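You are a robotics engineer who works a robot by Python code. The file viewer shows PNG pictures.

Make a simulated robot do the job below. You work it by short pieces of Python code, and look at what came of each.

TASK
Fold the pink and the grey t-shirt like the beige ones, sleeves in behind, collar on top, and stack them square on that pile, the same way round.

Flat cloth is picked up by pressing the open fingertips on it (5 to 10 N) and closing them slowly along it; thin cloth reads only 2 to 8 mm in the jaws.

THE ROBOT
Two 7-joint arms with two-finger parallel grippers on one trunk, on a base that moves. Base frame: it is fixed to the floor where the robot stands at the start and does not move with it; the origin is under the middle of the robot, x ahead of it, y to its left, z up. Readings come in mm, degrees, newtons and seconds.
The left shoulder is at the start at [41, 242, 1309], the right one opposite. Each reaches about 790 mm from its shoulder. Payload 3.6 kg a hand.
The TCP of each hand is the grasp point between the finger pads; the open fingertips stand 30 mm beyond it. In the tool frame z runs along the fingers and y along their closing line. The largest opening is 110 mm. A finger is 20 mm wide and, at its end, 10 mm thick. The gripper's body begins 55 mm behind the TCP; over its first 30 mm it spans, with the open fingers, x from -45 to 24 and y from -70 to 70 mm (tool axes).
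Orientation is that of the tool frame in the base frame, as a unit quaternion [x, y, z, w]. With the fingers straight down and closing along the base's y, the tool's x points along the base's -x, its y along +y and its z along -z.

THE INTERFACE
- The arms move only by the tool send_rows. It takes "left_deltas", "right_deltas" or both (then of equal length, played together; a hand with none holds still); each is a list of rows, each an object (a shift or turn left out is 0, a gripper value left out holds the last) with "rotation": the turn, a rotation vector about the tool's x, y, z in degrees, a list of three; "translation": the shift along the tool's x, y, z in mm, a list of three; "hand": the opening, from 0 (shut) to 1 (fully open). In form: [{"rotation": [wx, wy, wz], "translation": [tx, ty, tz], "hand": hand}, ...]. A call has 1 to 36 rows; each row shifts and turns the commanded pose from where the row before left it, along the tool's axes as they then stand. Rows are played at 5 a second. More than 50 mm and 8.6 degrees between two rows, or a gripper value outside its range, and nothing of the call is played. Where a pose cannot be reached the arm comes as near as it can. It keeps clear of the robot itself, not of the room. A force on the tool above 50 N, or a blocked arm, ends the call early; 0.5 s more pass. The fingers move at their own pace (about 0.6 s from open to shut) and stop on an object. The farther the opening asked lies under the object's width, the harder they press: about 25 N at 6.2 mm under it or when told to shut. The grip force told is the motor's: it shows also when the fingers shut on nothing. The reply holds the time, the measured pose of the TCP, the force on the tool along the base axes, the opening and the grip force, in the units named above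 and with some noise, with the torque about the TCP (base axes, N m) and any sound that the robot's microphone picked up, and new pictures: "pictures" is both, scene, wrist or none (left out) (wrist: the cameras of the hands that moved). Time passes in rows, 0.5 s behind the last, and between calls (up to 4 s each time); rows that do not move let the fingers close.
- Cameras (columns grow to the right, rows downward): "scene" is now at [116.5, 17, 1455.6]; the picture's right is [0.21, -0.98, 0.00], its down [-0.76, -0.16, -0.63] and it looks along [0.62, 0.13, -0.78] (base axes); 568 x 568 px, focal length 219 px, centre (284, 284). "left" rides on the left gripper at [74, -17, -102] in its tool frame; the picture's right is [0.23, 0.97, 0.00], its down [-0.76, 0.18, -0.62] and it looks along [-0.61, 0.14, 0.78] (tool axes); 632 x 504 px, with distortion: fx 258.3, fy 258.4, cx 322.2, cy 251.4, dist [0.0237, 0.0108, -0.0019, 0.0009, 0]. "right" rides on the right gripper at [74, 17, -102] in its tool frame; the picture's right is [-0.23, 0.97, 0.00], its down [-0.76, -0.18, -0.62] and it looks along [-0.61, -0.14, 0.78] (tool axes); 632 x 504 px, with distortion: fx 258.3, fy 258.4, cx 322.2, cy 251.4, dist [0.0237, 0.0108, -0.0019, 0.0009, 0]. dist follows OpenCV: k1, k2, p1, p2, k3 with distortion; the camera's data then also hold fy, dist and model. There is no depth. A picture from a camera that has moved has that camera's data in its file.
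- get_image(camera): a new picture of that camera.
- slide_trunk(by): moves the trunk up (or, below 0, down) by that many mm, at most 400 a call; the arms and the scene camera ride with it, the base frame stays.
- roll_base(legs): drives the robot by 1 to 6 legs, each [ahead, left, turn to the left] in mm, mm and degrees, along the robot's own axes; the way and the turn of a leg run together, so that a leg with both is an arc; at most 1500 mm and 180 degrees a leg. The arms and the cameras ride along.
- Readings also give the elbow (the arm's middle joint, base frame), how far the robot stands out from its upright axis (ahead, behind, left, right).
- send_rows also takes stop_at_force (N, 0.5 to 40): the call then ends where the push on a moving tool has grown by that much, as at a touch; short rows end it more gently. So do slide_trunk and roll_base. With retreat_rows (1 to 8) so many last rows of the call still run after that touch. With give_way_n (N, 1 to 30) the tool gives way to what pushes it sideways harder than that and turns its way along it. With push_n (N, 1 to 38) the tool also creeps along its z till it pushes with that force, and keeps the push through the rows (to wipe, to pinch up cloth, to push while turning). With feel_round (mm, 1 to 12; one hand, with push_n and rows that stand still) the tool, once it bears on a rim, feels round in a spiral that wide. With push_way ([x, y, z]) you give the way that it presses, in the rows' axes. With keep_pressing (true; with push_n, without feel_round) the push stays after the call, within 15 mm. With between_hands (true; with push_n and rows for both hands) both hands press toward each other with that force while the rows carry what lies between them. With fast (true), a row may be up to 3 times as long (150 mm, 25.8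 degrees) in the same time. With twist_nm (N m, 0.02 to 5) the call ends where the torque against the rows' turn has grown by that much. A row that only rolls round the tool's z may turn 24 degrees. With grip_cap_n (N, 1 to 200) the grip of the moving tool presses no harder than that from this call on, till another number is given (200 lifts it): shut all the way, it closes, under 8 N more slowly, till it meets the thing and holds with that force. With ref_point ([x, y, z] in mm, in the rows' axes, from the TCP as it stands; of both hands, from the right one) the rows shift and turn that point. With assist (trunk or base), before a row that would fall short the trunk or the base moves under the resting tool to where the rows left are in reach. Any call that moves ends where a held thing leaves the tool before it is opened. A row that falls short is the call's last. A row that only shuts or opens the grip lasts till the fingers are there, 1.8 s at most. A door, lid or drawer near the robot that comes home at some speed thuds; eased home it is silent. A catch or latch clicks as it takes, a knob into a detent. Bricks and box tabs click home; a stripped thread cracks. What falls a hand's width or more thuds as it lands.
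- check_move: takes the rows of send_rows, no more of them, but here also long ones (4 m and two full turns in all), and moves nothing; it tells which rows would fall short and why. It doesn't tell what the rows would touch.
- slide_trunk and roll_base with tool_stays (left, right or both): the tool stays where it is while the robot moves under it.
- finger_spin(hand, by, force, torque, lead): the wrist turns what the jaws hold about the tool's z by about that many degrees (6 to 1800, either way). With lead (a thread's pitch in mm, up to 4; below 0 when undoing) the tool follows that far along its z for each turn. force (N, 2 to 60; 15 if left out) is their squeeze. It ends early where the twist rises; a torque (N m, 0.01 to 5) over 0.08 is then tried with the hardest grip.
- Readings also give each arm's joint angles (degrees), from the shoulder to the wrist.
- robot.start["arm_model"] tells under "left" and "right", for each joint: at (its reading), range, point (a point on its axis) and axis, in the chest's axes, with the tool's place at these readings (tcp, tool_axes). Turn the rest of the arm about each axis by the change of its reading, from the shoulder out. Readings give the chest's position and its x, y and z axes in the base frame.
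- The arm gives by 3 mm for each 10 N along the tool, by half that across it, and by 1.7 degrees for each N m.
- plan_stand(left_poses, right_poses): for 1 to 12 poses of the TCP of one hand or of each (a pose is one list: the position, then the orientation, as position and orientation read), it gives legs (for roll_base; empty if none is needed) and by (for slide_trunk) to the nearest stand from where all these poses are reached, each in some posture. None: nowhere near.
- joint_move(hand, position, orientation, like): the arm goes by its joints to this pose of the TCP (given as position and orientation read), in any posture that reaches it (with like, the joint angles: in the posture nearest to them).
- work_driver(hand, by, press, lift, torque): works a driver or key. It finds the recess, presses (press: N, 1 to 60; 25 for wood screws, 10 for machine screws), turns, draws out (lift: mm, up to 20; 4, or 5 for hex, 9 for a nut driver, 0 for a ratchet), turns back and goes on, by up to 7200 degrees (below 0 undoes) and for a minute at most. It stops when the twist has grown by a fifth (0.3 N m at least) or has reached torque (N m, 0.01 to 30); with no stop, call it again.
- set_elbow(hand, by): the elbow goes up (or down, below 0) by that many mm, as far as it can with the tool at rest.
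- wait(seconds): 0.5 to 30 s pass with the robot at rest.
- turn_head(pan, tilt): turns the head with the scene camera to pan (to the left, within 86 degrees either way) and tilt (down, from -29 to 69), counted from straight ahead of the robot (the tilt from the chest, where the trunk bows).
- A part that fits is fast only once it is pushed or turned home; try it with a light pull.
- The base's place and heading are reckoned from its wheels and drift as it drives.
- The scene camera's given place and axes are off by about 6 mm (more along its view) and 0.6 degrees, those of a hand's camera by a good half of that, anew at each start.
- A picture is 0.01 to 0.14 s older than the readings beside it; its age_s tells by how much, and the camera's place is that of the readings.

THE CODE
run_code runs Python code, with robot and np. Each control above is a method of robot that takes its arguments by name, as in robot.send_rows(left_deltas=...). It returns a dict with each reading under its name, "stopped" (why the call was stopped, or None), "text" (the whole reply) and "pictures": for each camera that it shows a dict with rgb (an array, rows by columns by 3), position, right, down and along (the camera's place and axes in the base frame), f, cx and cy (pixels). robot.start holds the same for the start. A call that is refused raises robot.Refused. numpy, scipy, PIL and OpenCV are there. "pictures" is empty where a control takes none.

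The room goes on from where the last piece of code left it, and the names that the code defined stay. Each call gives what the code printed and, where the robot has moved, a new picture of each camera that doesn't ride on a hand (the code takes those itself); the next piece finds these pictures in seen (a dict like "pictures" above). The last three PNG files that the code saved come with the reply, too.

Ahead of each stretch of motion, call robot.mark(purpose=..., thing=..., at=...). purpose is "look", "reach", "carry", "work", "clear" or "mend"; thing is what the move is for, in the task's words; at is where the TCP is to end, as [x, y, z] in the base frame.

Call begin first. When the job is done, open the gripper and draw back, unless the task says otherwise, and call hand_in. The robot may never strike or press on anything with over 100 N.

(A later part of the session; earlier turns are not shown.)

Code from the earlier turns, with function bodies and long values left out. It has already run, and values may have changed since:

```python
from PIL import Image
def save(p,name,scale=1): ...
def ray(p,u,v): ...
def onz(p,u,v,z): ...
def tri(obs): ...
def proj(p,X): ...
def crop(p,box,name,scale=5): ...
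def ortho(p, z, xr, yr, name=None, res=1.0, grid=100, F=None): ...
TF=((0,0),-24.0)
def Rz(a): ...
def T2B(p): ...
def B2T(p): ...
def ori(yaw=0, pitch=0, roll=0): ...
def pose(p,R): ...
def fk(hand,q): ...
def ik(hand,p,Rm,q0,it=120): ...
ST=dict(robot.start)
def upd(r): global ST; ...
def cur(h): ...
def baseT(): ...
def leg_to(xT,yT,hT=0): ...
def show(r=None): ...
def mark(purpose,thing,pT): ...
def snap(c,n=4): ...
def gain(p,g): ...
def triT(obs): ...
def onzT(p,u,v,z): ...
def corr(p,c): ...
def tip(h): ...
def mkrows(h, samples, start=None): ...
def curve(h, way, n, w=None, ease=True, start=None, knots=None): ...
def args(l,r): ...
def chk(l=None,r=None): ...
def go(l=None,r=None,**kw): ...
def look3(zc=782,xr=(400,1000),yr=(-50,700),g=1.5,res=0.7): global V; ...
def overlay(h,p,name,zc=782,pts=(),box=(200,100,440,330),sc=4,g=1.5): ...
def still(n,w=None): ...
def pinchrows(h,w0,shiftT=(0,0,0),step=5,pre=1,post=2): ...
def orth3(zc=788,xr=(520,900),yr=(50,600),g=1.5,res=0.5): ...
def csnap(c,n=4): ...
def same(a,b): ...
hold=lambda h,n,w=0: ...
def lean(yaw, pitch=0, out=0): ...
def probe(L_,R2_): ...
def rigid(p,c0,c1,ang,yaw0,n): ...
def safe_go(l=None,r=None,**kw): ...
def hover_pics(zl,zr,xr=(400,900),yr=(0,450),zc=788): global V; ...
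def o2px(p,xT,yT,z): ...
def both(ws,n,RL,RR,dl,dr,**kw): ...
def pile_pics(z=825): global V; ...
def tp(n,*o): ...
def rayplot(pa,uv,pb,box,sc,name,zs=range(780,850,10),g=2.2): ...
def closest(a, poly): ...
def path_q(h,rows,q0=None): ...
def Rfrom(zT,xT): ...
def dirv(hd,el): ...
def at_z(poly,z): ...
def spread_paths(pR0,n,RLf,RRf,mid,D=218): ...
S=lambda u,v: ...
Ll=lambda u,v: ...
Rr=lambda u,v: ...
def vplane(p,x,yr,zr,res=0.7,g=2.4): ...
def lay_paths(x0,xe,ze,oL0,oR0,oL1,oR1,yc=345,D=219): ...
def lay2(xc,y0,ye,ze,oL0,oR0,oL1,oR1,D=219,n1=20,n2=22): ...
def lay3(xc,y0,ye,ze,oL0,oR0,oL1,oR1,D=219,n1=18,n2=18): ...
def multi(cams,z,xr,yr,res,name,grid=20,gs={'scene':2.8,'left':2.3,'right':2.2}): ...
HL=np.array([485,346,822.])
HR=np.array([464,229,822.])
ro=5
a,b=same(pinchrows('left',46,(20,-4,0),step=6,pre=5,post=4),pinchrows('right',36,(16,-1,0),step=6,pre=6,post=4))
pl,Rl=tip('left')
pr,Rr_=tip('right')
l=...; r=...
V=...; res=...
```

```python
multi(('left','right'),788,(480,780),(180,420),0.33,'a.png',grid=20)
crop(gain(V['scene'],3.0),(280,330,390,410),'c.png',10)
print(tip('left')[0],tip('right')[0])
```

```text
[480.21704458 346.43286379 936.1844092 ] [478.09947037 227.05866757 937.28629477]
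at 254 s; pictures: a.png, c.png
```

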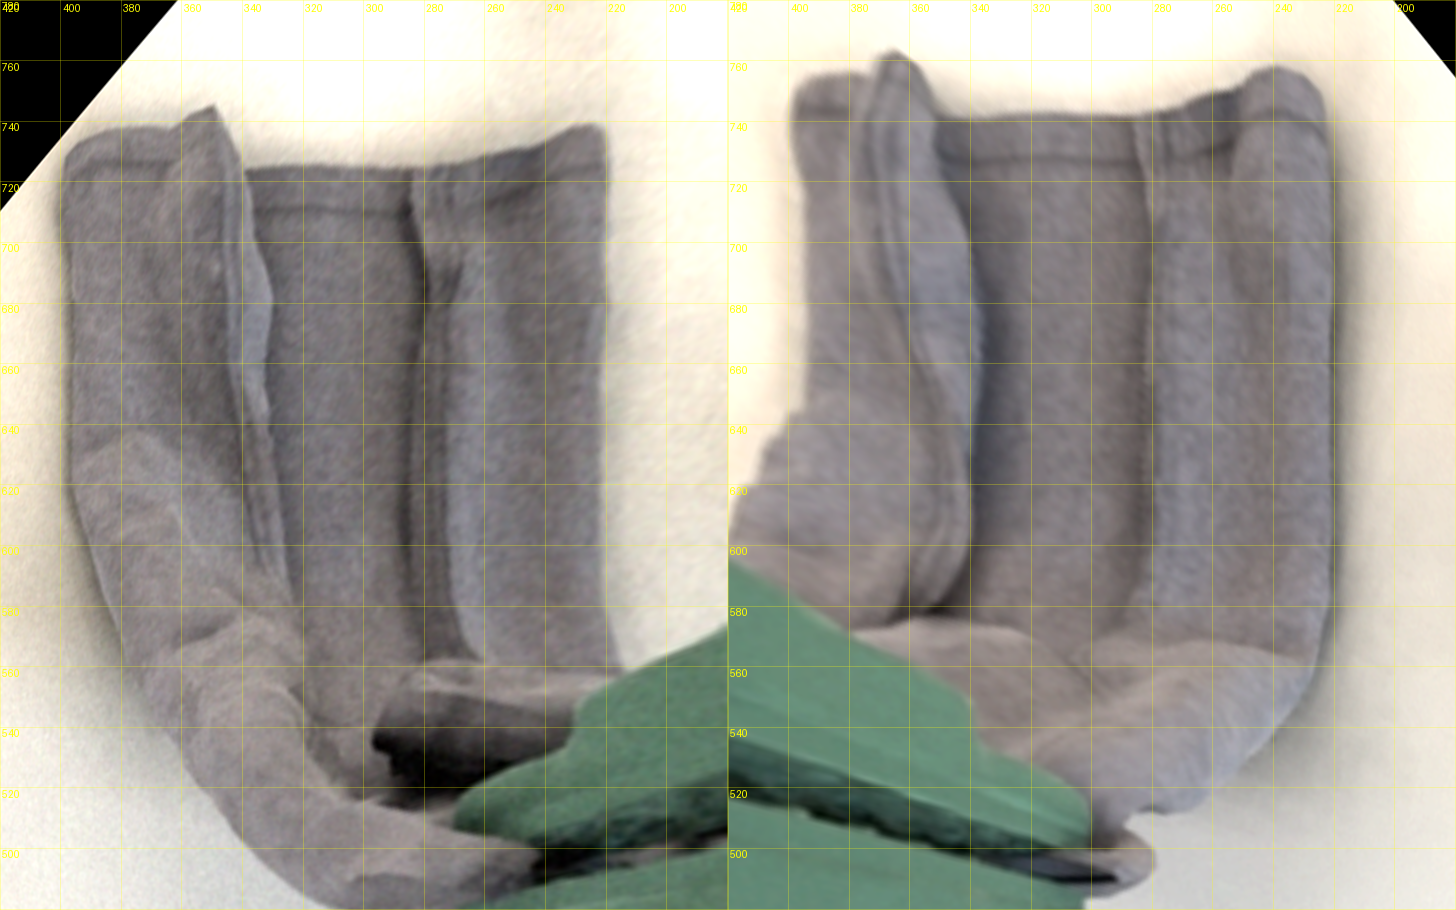

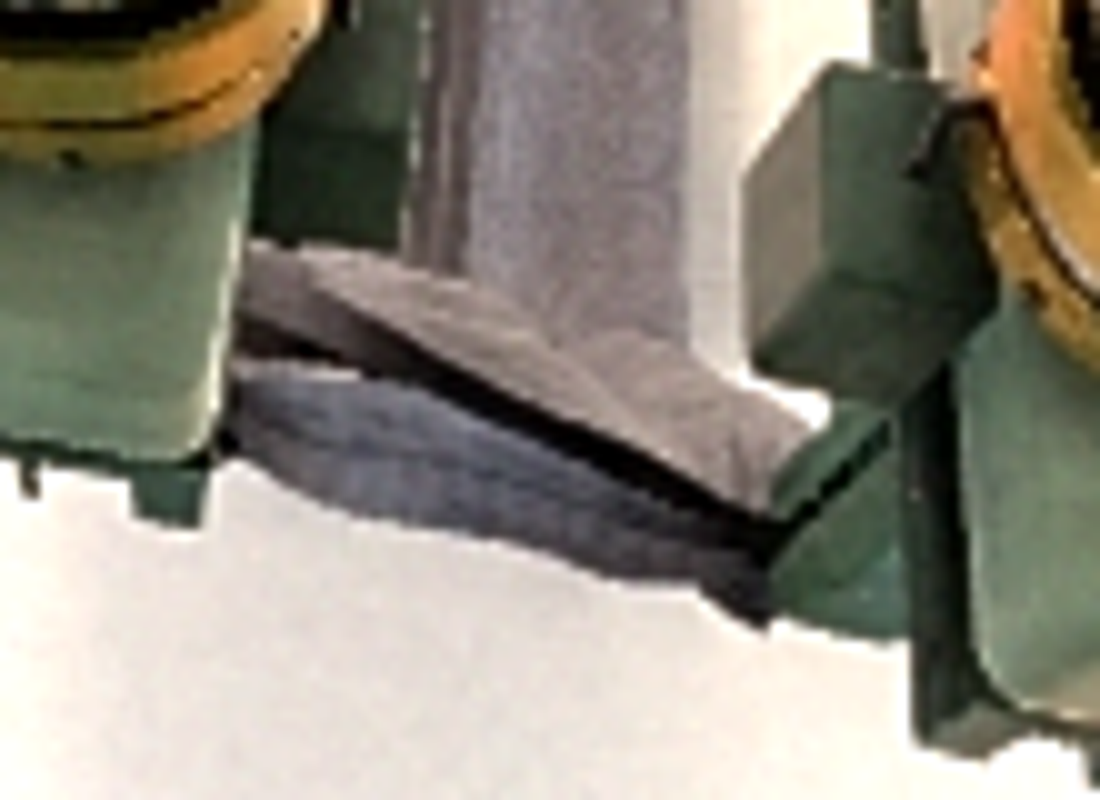

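```python
kn=[0.33,0.62,0.84,1]
for pe,ro in ((-30,7),(-28,9),(-25,9),(-22,9)):
    l=curve('left',[((572,354,938),ori(-90,-16,-6)),((645,362,903),ori(-90,-25,-ro)),((681,366,858),ori(-90,pe,-ro)),((693,367,826),ori(-90,pe,-ro))],17,w=0,knots=kn)
    r=curve('right',[((576,234,938),ori(-270,-16,6)),((651,242,903),ori(-270,-25,ro)),((688,246,858),ori(-270,pe,ro)),((700,247,826),ori(-270,pe,ro))],17,w=0,knots=kn)
    ext=lambda x:[(x[-1][0]+[10,0,-6],x[-1][1],None)]
    t=robot.check_move(**args(l+ext(l),r+ext(r)))['text'];print(pe,t[:200])
    if 'every row' in t: break
mark('work','grey t-shirt',r[-1][0])
res=safe_go(l,r)
if res:
    V={c:csnap(c,4) for c in ('scene','left','right')}
    ortho(gain(V['scene'],2.6),805,(480,800),(180,440),'o.png',0.33,F=TF,grid=20)
    save(gain(V['left'],2.0),'l.png',2);save(gain(V['right'],2.0),'r.png',2)
```

```text
-30 every row is in reach
stopped: None
left joints allow a turn about the tool's z of: [180.0, -190.0] | right joints allow a turn about the tool's z of: [190.0, -170.0]
left [707.5 370.9 850.4] z [-0.5  -0.13 -0.86] y [ 0.86 -0.   -0.5 ] F [0.6 0.4 0.2] w 5.0 g 16.0 q [  77    3  -80   40  136 -122   -9] el [ 562.  545. 1077.]
right [714.3 242.5 852.5] z [-0.49  0.12 -0.86] y [-0.87  0.    0.5 ] F [-0.1 -0.6  0.1] w 3.6 g 24.5 q [  81    3  -91   37  144 -118  -15] el [ 565.   84. 1095.]
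t 257.8 base [196. 313.] -0.2 chest [ 248.  316. 1190.] bow 8.3 [-304.0, 459.0]
at 258 s; pictures: scene, o.png, l.png, r.png
```

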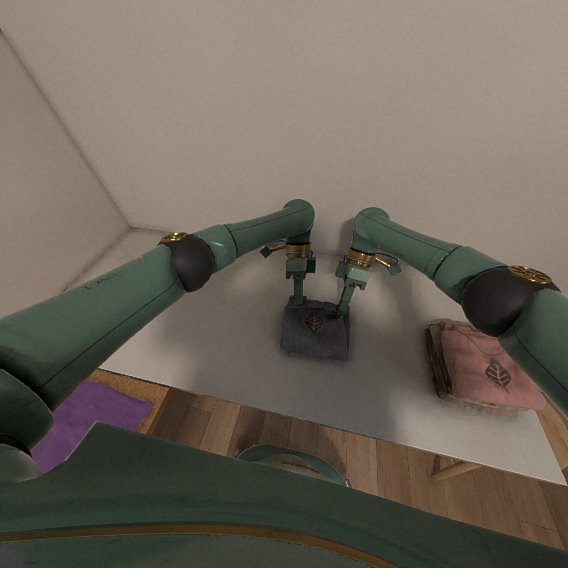

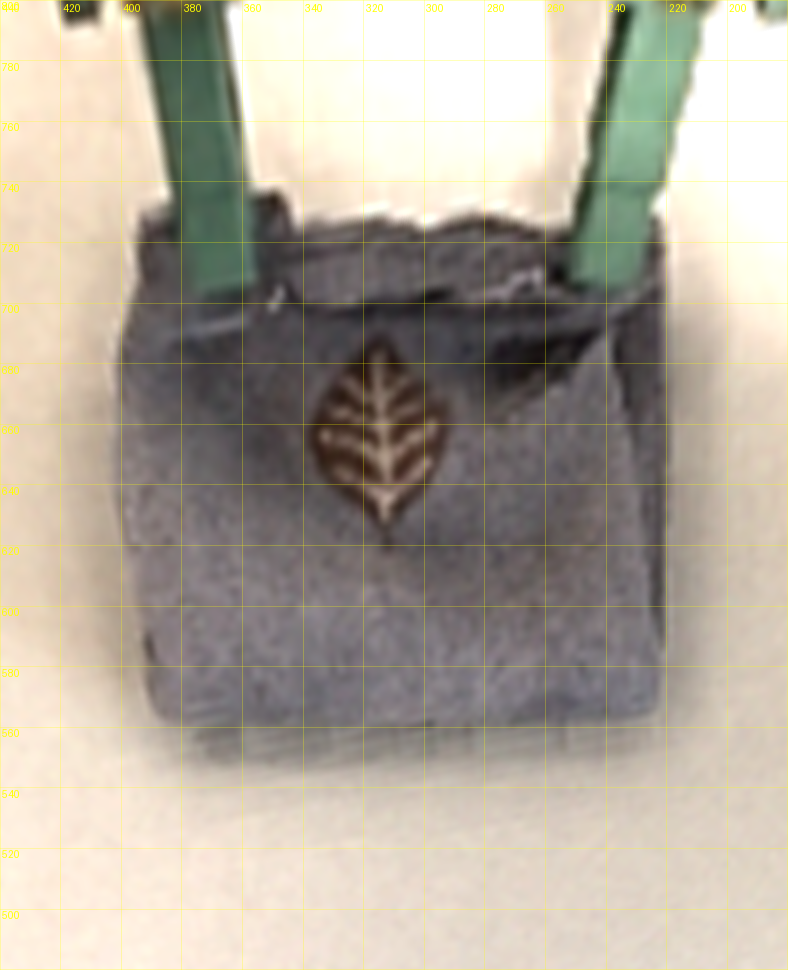

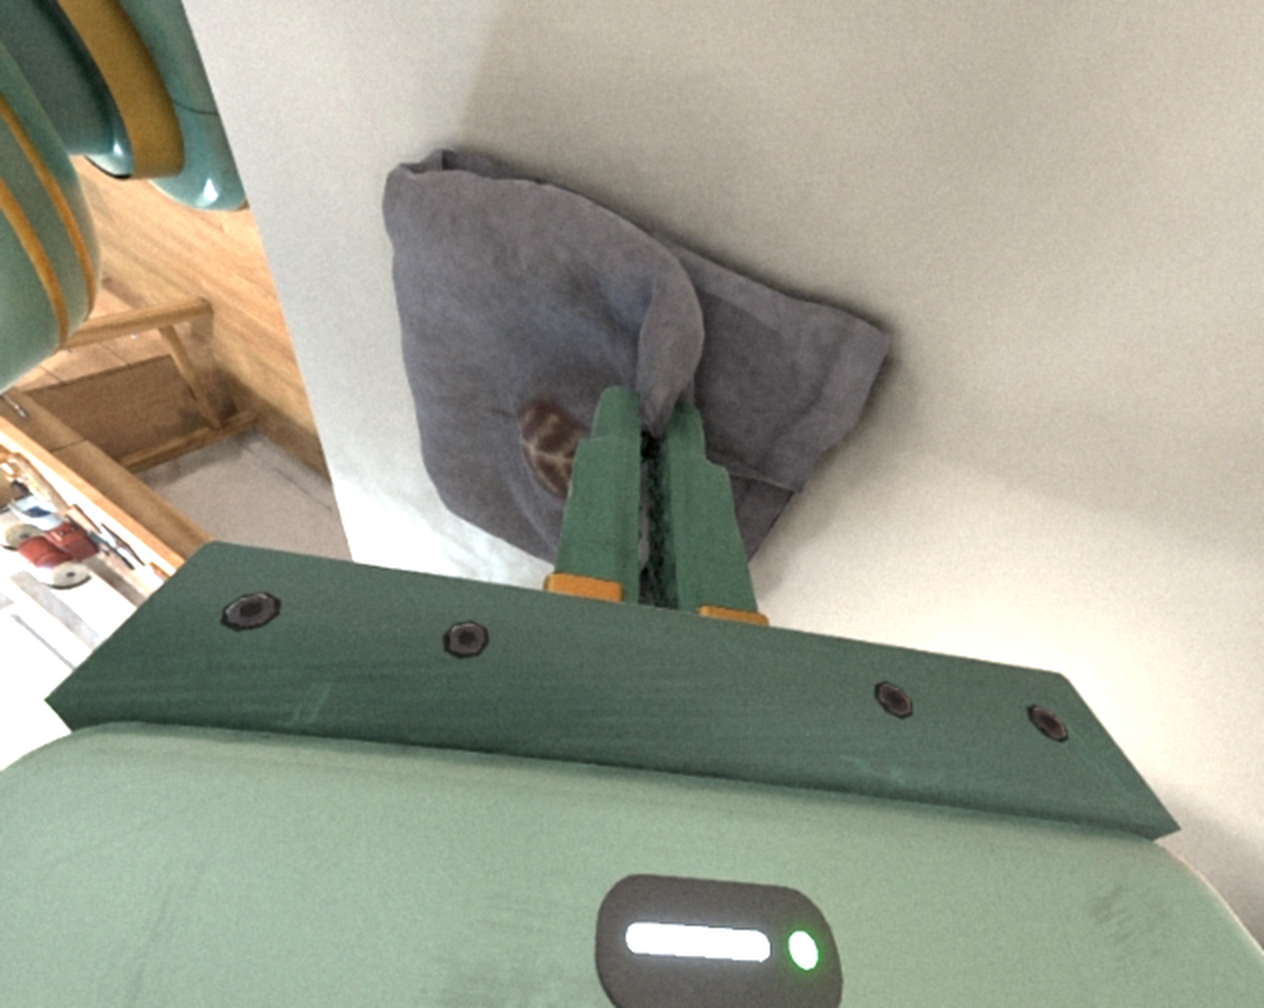

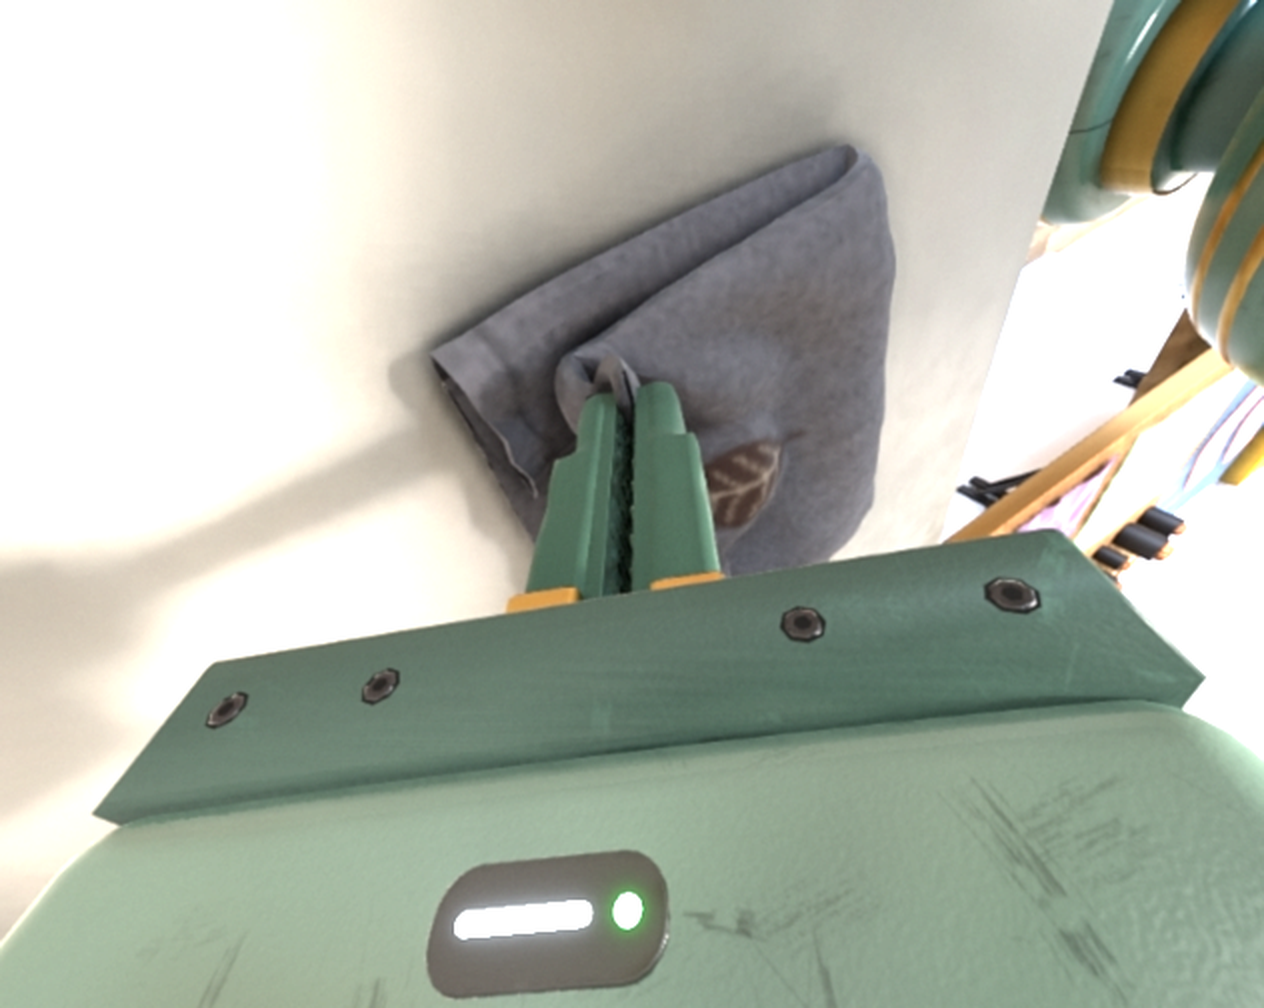

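```python
A=lambda *p:np.array(p,float)
l=[(A(699,367,822),ori(-90,-29,-7),0),(A(705,367,819),ori(-90,-28,-7),0),(A(707,367,818),ori(-90,-28,-7),9),(A(710,367,819),ori(-90,-27,-7),17),(A(718,367,818),ori(-90,-25,-7),17),(A(730,367,816),ori(-90,-23,-7),17),(A(743,367,816),ori(-90,-20,-7),17),(A(755,368,820),ori(-90,-18,-7),17),(A(762,370,832),ori(-90,-16,-7),17)]
r=[(A(706,247,823),ori(-270,-29,7),0),(A(712,247,820),ori(-270,-28,7),0),(A(714,247,819),ori(-270,-27,7),9),(A(717,247,820),ori(-270,-26,7),17),(A(725,247,819),ori(-270,-24,7),17),(A(736,247,817),ori(-270,-22,7),17),(A(748,247,817),ori(-270,-19,7),17),(A(759,246,821),ori(-270,-17,7),17),(A(765,244,833),ori(-270,-15,7),17)]
# on toward the side edges (closing across them)
l+=curve('left',[((745,388,868),ori(-66,-8,-6)),((675,410,880),ori(0,0,-6))],15,w=(17,50),start=l[-1][:2],knots=[0.3,1])
r+=curve('right',[((747,226,868),ori(-294,-8,6)),((675,205,880),ori(-360,0,6))],15,w=(17,50),start=r[-1][:2],knots=[0.3,1])
chk(l,r);print(path_q('left',l),path_q('right',r))
```

```text
left_deltas 24 max step 13.8 8.0
right_deltas 24 max step 13.4 8.0
every row is in reach
(array([ 91.,  31., -97.,  99., 111., -90.,  96.]), np.float64(0.5), [array([ 551.,  690., 1149.]), array([ 675.,  433., 1099.])]) (array([ 102.,   30., -112.,   99.,  114.,  -76.,   89.]), np.float64(0.4), [array([ 549.,  -60., 1197.]), array([ 675.,  182., 1099.])])
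at 262 s; pictures: scene
```

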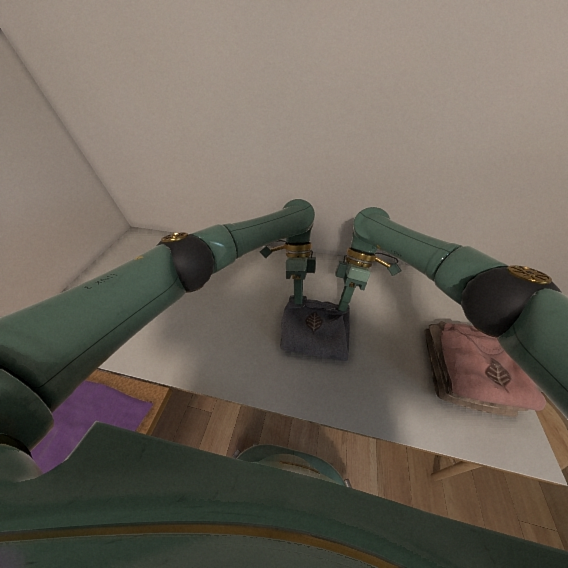

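```python
mark('work','grey t-shirt',r[8][0])
res=safe_go(l[:9],r[:9])
if res:
    V={c:csnap(c,4) for c in ('scene','left','right')}
    ortho(gain(V['scene'],2.6),805,(500,820),(180,440),'o.png',0.33,F=TF,grid=20)
    save(gain(V['left'],2.0),'l.png',2);save(gain(V['right'],2.0),'r.png',2)
```

```text
stopped: None
left joints allow a turn about the tool's z of: [150.0, -200.0] | right joints allow a turn about the tool's z of: [210.0, -150.0]
left [769.8 373.5 860.6] z [-0.27 -0.12 -0.95] y [ 0.96  0.   -0.28] F [ 0.5  0.8 -0.2] w 16.9 g 0.1 q [  80    0  -78   32  121 -111  -22] el [ 568.  524. 1098.]
right [773.  239.1 861.2] z [-0.26  0.13 -0.96] y [-0.97  0.    0.26] F [ 0.4 -0.6 -0.7] w 16.6 g 0.1 q [  84    2  -90   34  129 -105  -25] el [ 569.   89. 1109.]
t 265.0 base [196. 313.] -0.2 chest [ 249.  315. 1190.] bow 8.3 [-304.0, 459.0]
at 265 s; pictures: scene, o.png, l.png, r.png
```

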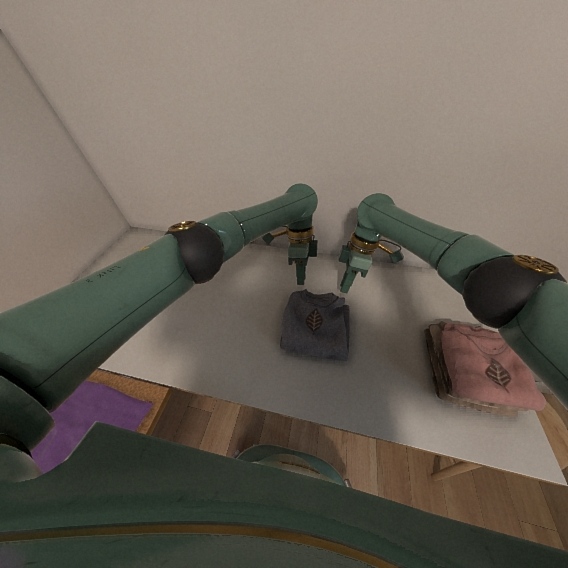

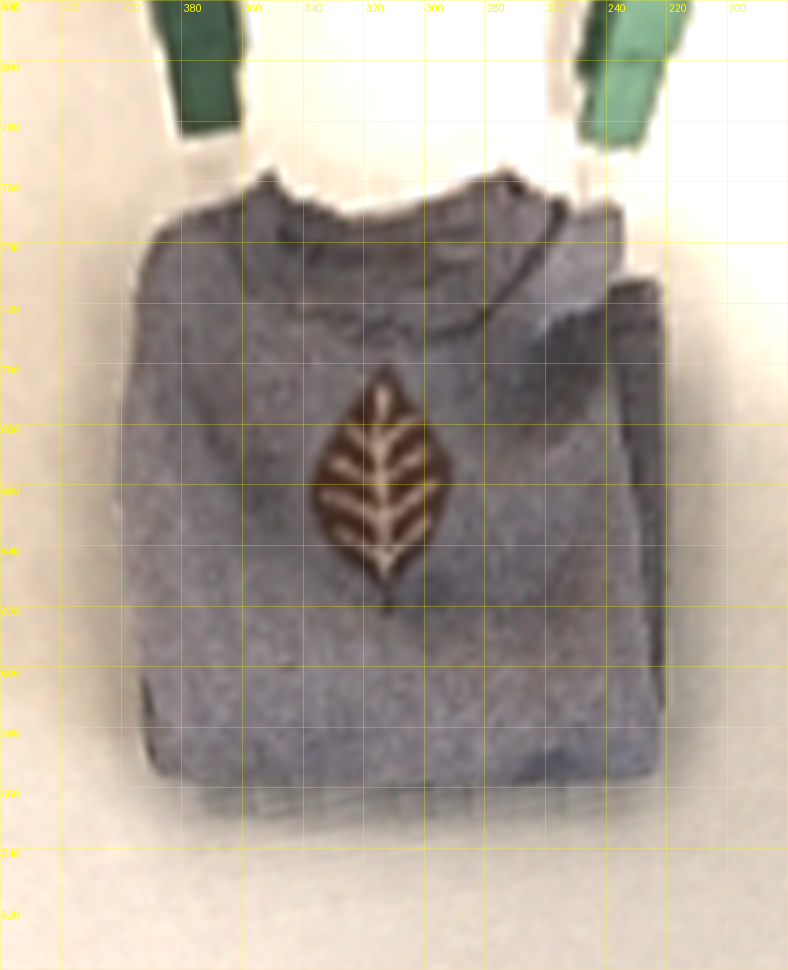

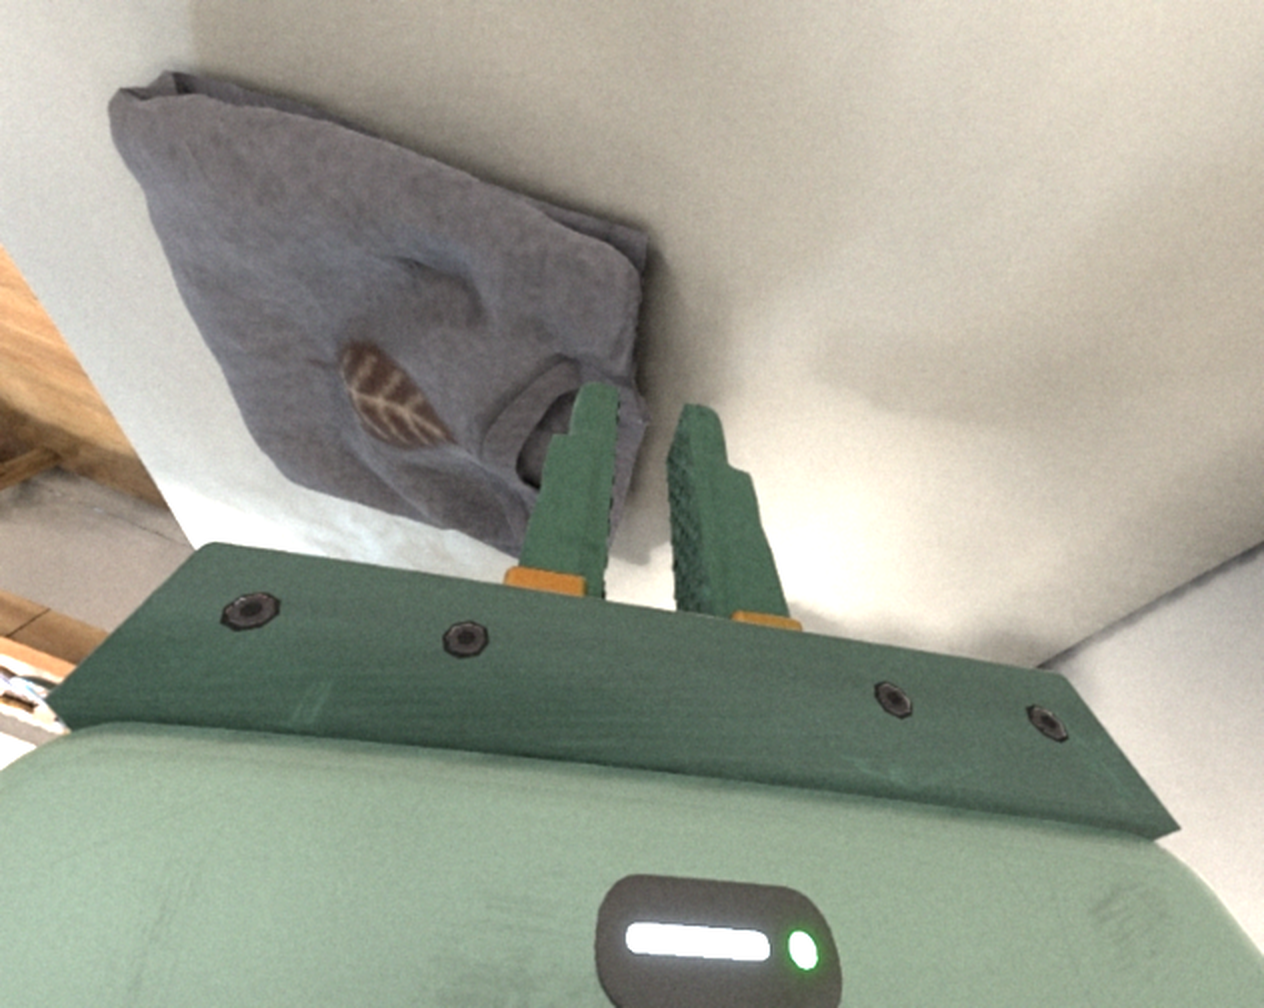

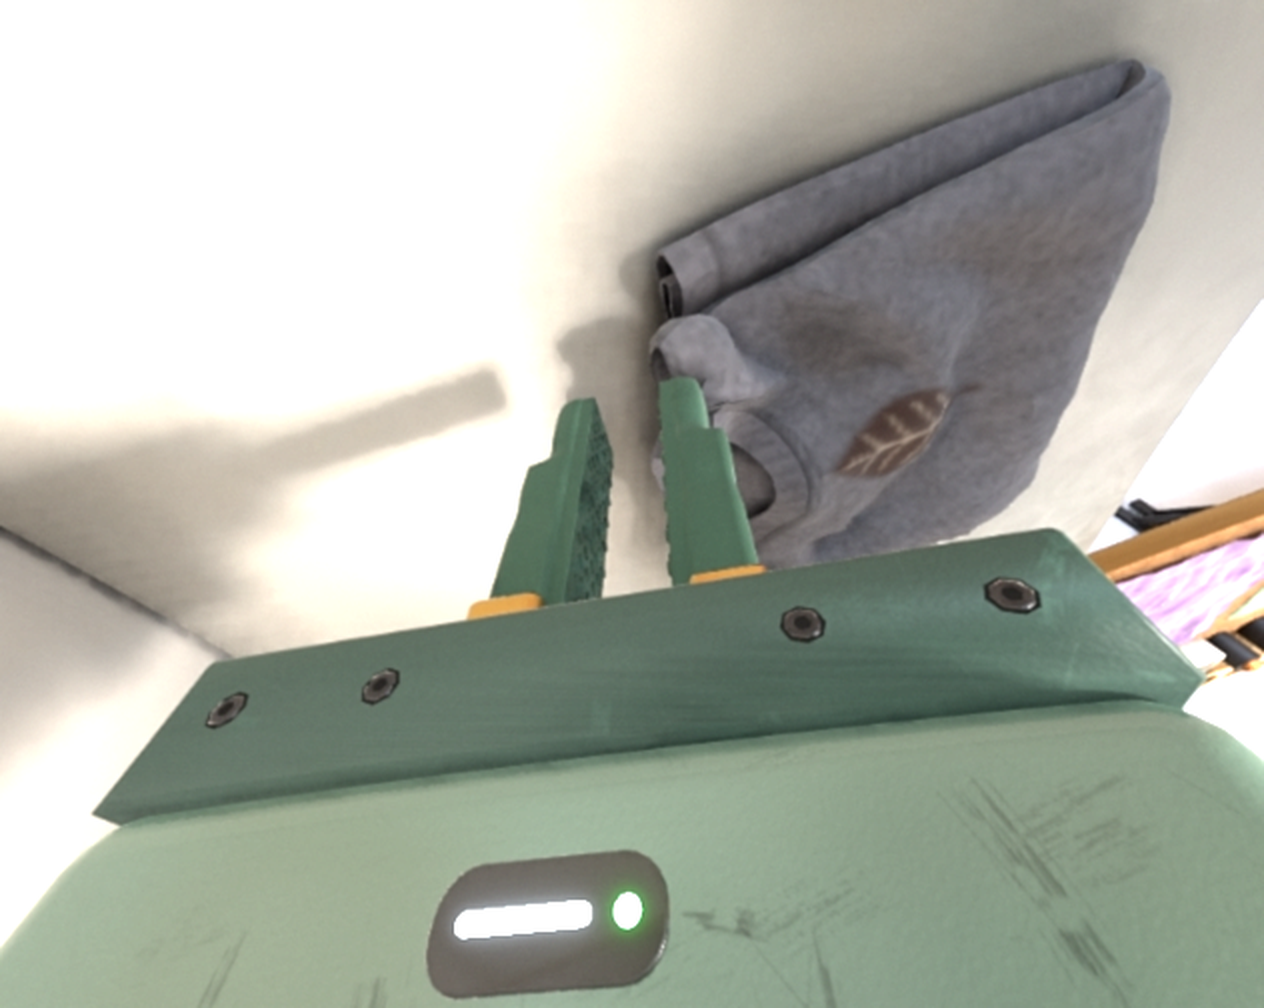

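```python
multi(('left','right'),800,(540,790),(200,420),0.3,'a.png',grid=20)
HL=A(688,386,842);HR=A(688,238,842)
l=curve('left',[((745,384,860),ori(-62,-8,-7)),(HL,ori(0,0,-7))],15,w=(17,42),knots=[0.33,1])
r=curve('right',[((747,232,860),ori(-298,-8,7)),(HR,ori(-360,0,7))],15,w=(17,48),knots=[0.33,1])
mark('reach','grey t-shirt',HL)
res=safe_go(l,r)
if res:
    V={c:csnap(c,4) for c in ('scene','left','right')}
    overlay('left',V['left'],'left.png',786,box=(60,0,600,330),sc=2,g=2.2);overlay('right',V['right'],'right.png',786,box=(40,0,580,330),sc=2,g=2.2)
```

```text
stopped: None
left joints allow a turn about the tool's z of: [270.0, -80.0] | right joints allow a turn about the tool's z of: [100.0, -260.0]
left [688.4 389.6 871.9] z [-0.   -0.12 -0.99] y [-0.    0.99 -0.12] F [ 0.8  0.2 -0.1] w 42.8 g 0.1 q [ 84  26 -94  92 106 -88  93] el [ 555.  664. 1116.]
right [687.9 234.5 871.9] z [ 0.    0.12 -0.99] y [-0.    0.99  0.12] F [-0.3 -0.5 -0.1] w 47.5 g 0.2 q [  97   23 -112   92  111  -72   87] el [ 562.  -26. 1171.]
t 268.6 base [196. 313.] -0.2 chest [ 248.  316. 1191.] bow 8.3 [-304.0, 459.0]
at 269 s; pictures: scene, a.png, left.png, right.png
```

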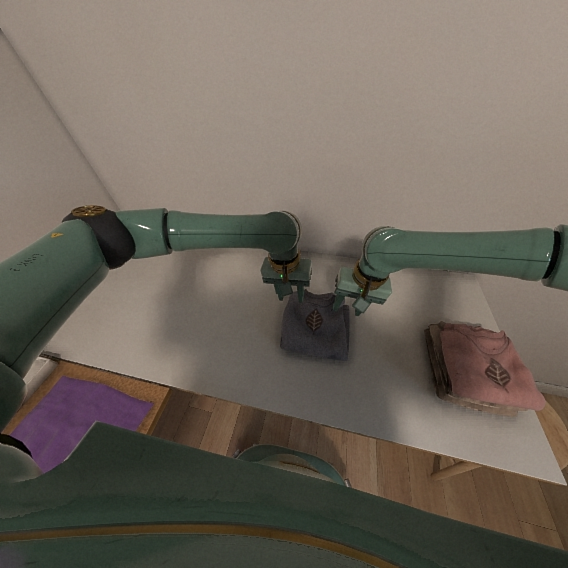

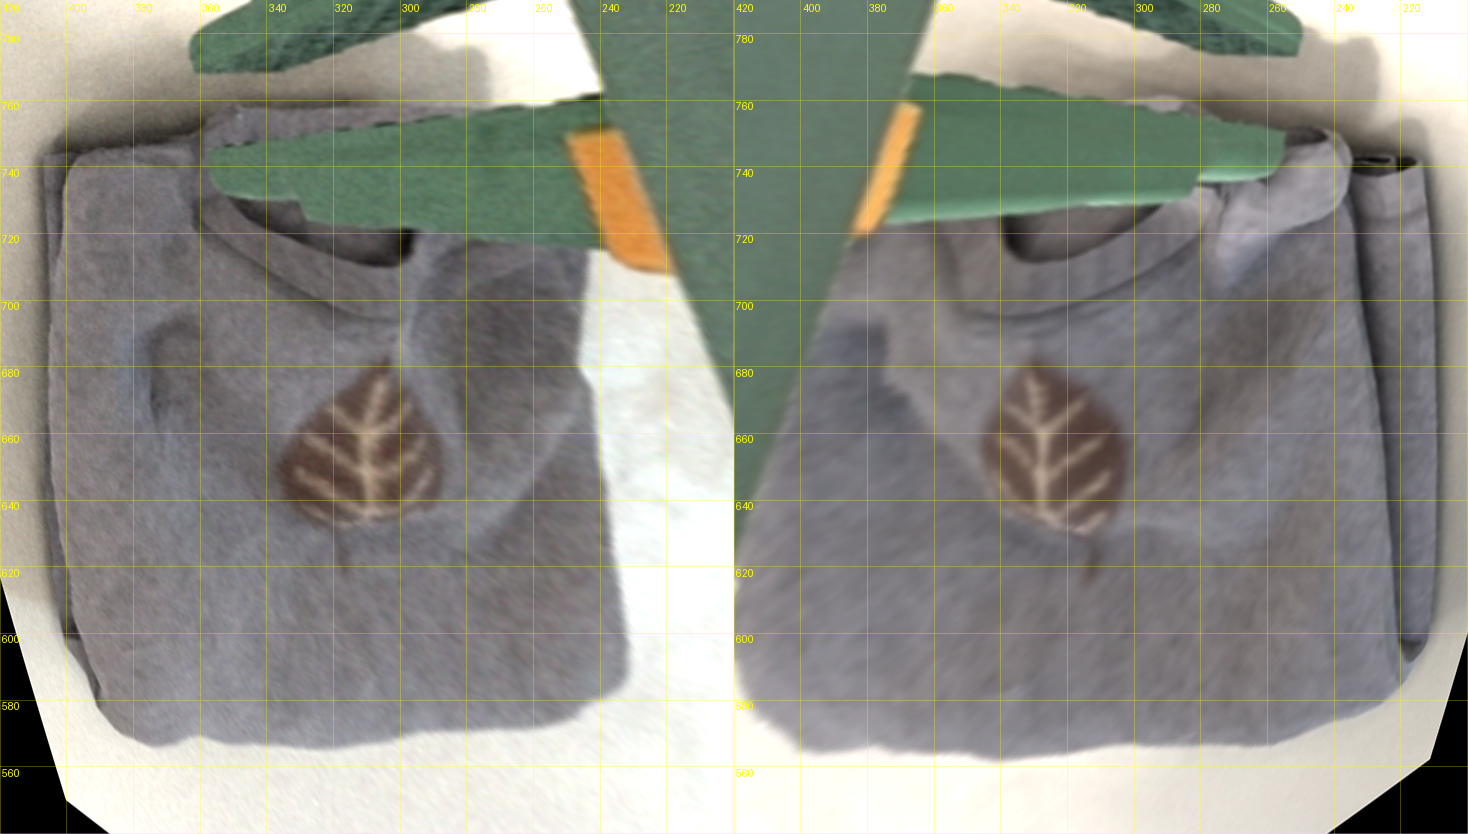

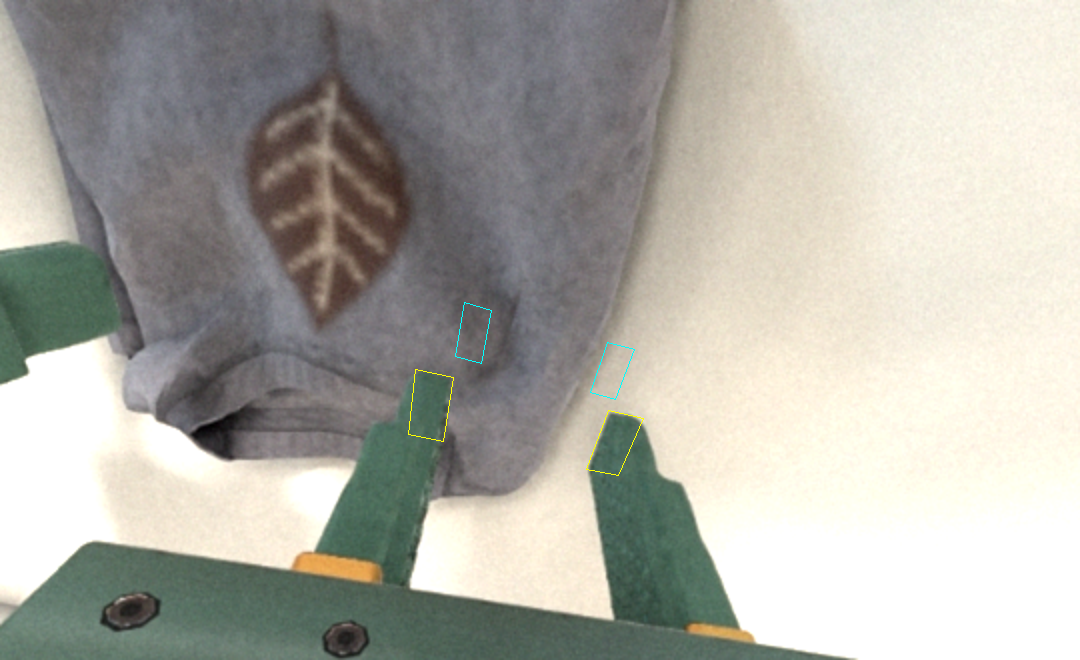

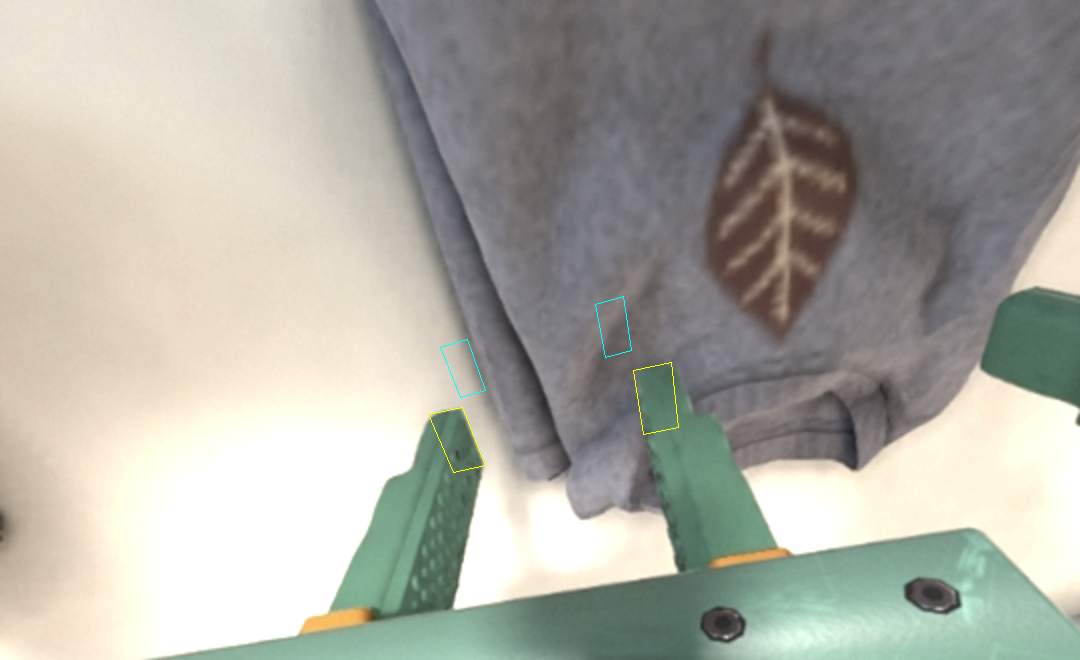

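```python
def sidepinch(h,w0,sg,ro0=7,ro1=13,step=6,pre=6,post=3):
    # sg=+1: outer finger at +y (left hand)
    p0,R0=tip(h);ws=list(np.arange(w0-step,7,-step))+[0]
    u=lambda ro:np.array([0,sg*np.cos(np.radians(ro)),-np.sin(np.radians(ro))])
    I=p0-(w0/2+5)*u(ro0);S_=[]
    for k,w in enumerate(ws):
        ro=ro0+(ro1-ro0)*(k+1)/len(ws)
        S_.append((I+(max(w,7)/2+5)*u(ro),ori(0,0,-sg*ro),w))
    return still(pre)+mkrows(h,S_,start=(p0,ori(0,0,-sg*ro0)))+still(post,0)
l=curve('left',[(A(690,386,812),ori(0,0,-7)),(A(690,386,791),ori(0,0,-7))],6,w=42,knots=[0.5,1]);r=curve('right',[(A(690,235,812),ori(0,0,7)),(A(690,235,793),ori(0,0,7))],6,w=48,knots=[0.5,1])
mark('reach','grey t-shirt',l[-1][0])
go(l,r)
V={c:csnap(c,2) for c in ('left','right')}
overlay('left',V['left'],'l0.png',782,box=(190,90,450,330),sc=3,g=2.2);overlay('right',V['right'],'r0.png',784,box=(190,90,450,330),sc=3,g=2.2)
Image.fromarray(np.hstack([np.array(Image.open(n).convert('RGB')) for n in ('r0.png','l0.png')])).save('pre.png')
a,b=same(sidepinch('left',42,1,pre=6),sidepinch('right',48,-1,pre=5))
res=upd(robot.send_rows(left_deltas=a,right_deltas=b,push_n=7));show(res)
print(tip('left')[0],tip('right')[0])
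V={c:csnap(c,3) for c in ('scene','left','right')}
crop(gain(V['left'],2.2),(150,20,490,310),'left.png',3);crop(gain(V['right'],2.2),(150,20,490,310),'right.png',3)
```

```text
stopped: None
left joints allow a turn about the tool's z of: [260.0, -80.0] | right joints allow a turn about the tool's z of: [100.0, -260.0]
left [689.7 389.1 820.4] z [-0.   -0.12 -0.99] y [ 0.    0.99 -0.12] F [ 0.8  0.4 -0.2] w 42.8 g 0.1 q [ 78  24 -95  86 100 -83  88] el [ 549.  654. 1085.]
right [690.5 232.  822.5] z [-0.01  0.12 -0.99] y [-0.    0.99  0.12] F [-0.3  0.2  0.1] w 47.5 g 0.1 q [  91   21 -112   86  107  -69   84] el [ 562.  -17. 1138.]
t 270.2 base [196. 313.] -0.2 chest [ 248.  316. 1191.] bow 8.3 [-304.0, 459.0]
stopped: None
left joints allow a turn about the tool's z of: [250.0, -90.0] | right joints allow a turn about the tool's z of: [110.0, -250.0]
left [690.3 373.7 811.2] z [ 0.01 -0.23 -0.97] y [ 0.    0.97 -0.23] F [-0.5  2.1  7.1] w 5.0 g 24.9 q [ 75  24 -92  85  97 -77  84] el [ 542.  655. 1071.]
right [690.  249.9 816.5] z [ 0.    0.22 -0.97] y [-0.    0.97  0.22] F [ 0.1 -2.4  5.6] w 7.6 g 17.5 q [  88   22 -110   85  105  -64   80] el [ 557.  -20. 1123.]
t 273.9 base [196. 313.] -0.2 chest [ 247.  316. 1191.] bow 8.2 [-304.0, 459.0]
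[690.5699825  366.90855287 781.97388365] [690.13112312 256.52927494 787.25056565]
at 274 s; pictures: scene, pre.png, left.png, right.png
```

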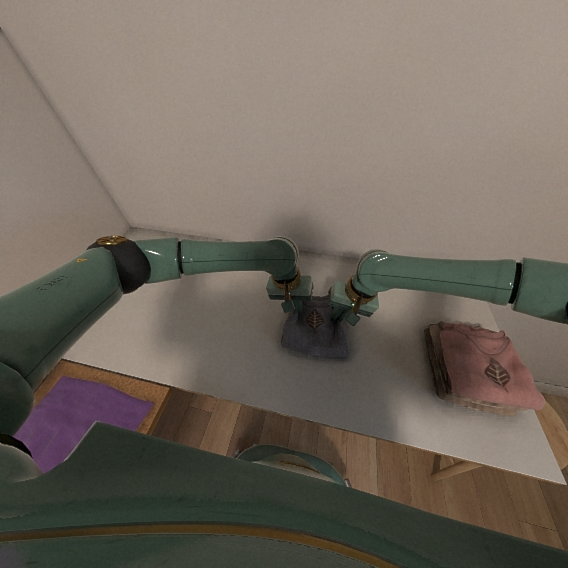

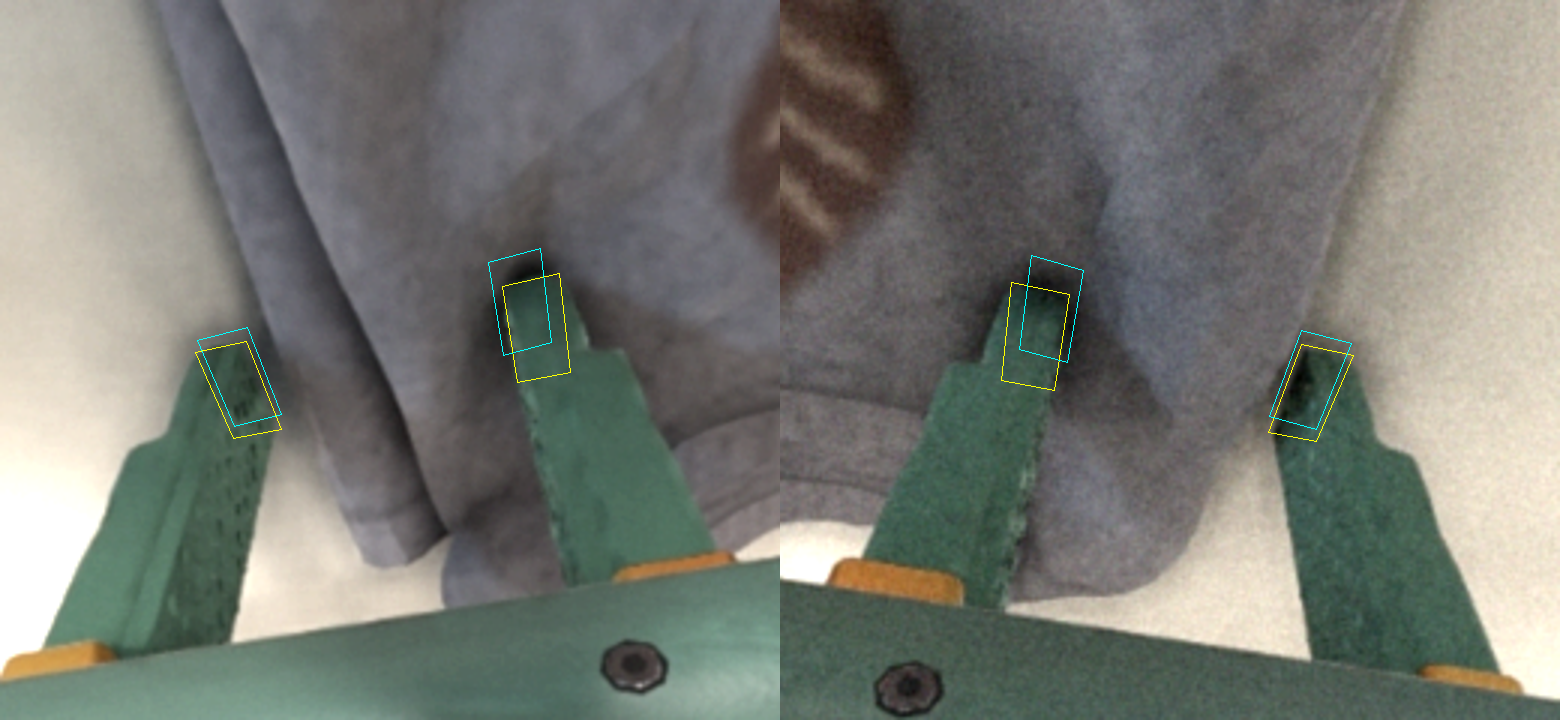

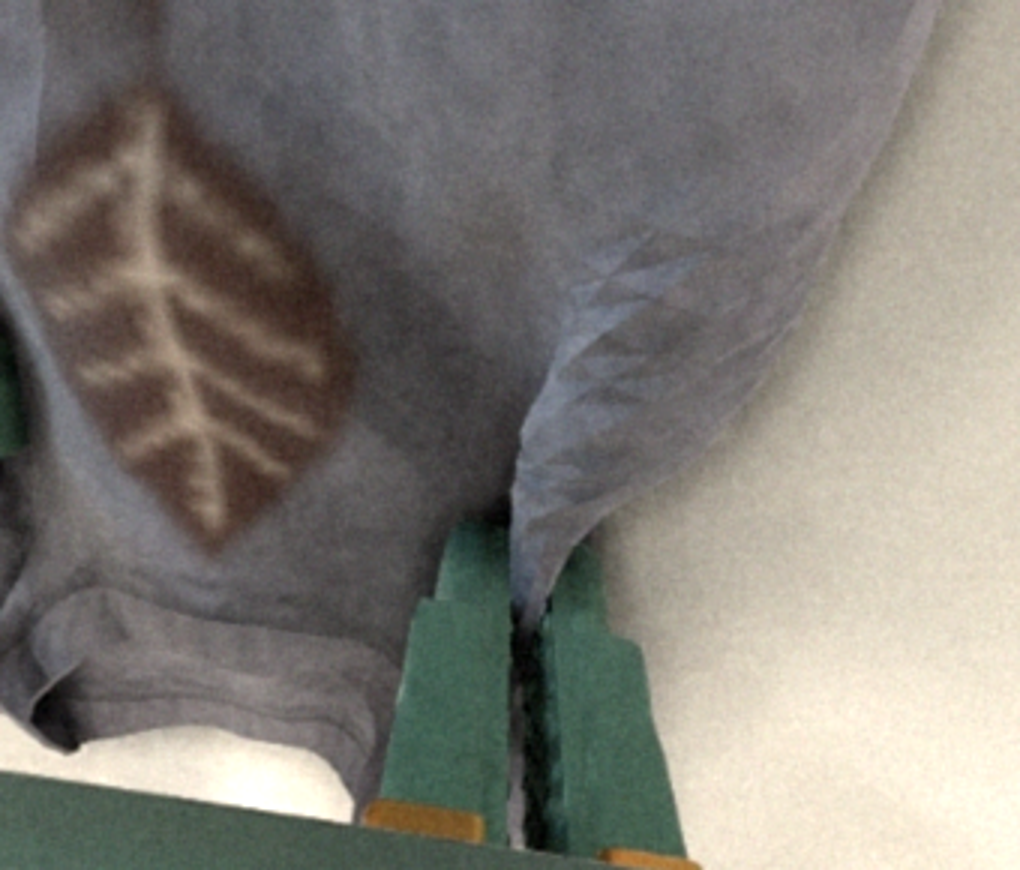

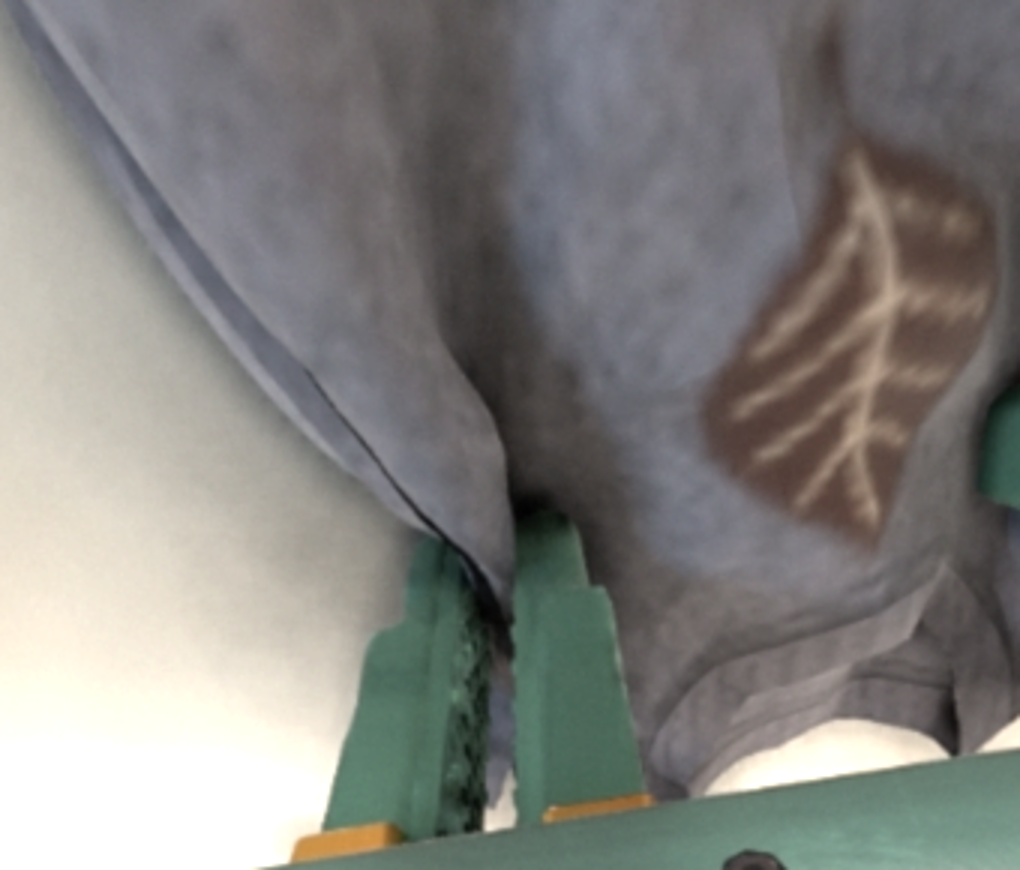

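```python
l=curve('left',[(A(688,368,815),ori(0,3,-13)),(A(678,369,862),ori(0,10,-13))],8,w=0);r=curve('right',[(A(688,256,818),ori(0,3,13)),(A(678,255,865),ori(0,10,13))],8,w=0)
mark('carry','grey t-shirt',r[-1][0])
res=safe_go(l,r)
V={c:csnap(c,4) for c in ('scene','left','right')}
crop(gain(V['scene'],2.8),(250,250,400,390),'s.png',7)
save(gain(V['left'],2.0),'l.png',2);save(gain(V['right'],2.0),'r.png',2)
```

```text
stopped: None
left joints allow a turn about the tool's z of: [270.0, -70.0] | right joints allow a turn about the tool's z of: [70.0, -270.0]
left [673.1 375.1 888.2] z [ 0.16 -0.22 -0.96] y [ 0.03  0.98 -0.22] F [ 0.2  0.3 -0.4] w 5.0 g 25.3 q [ 83  30 -92 104  92 -82 100] el [ 544.  686. 1111.]
right [673.7 248.3 891.8] z [ 0.16  0.22 -0.96] y [-0.04  0.97  0.22] F [ 0.1 -0.3  0. ] w 6.8 g 16.2 q [  97   28 -110  104   94  -65   97] el [ 552.  -51. 1174.]
t 276.0 base [196. 313.] -0.2 chest [ 248.  316. 1191.] bow 8.3 [-304.0, 459.0]
at 276 s; pictures: scene, s.png, l.png, r.png
```

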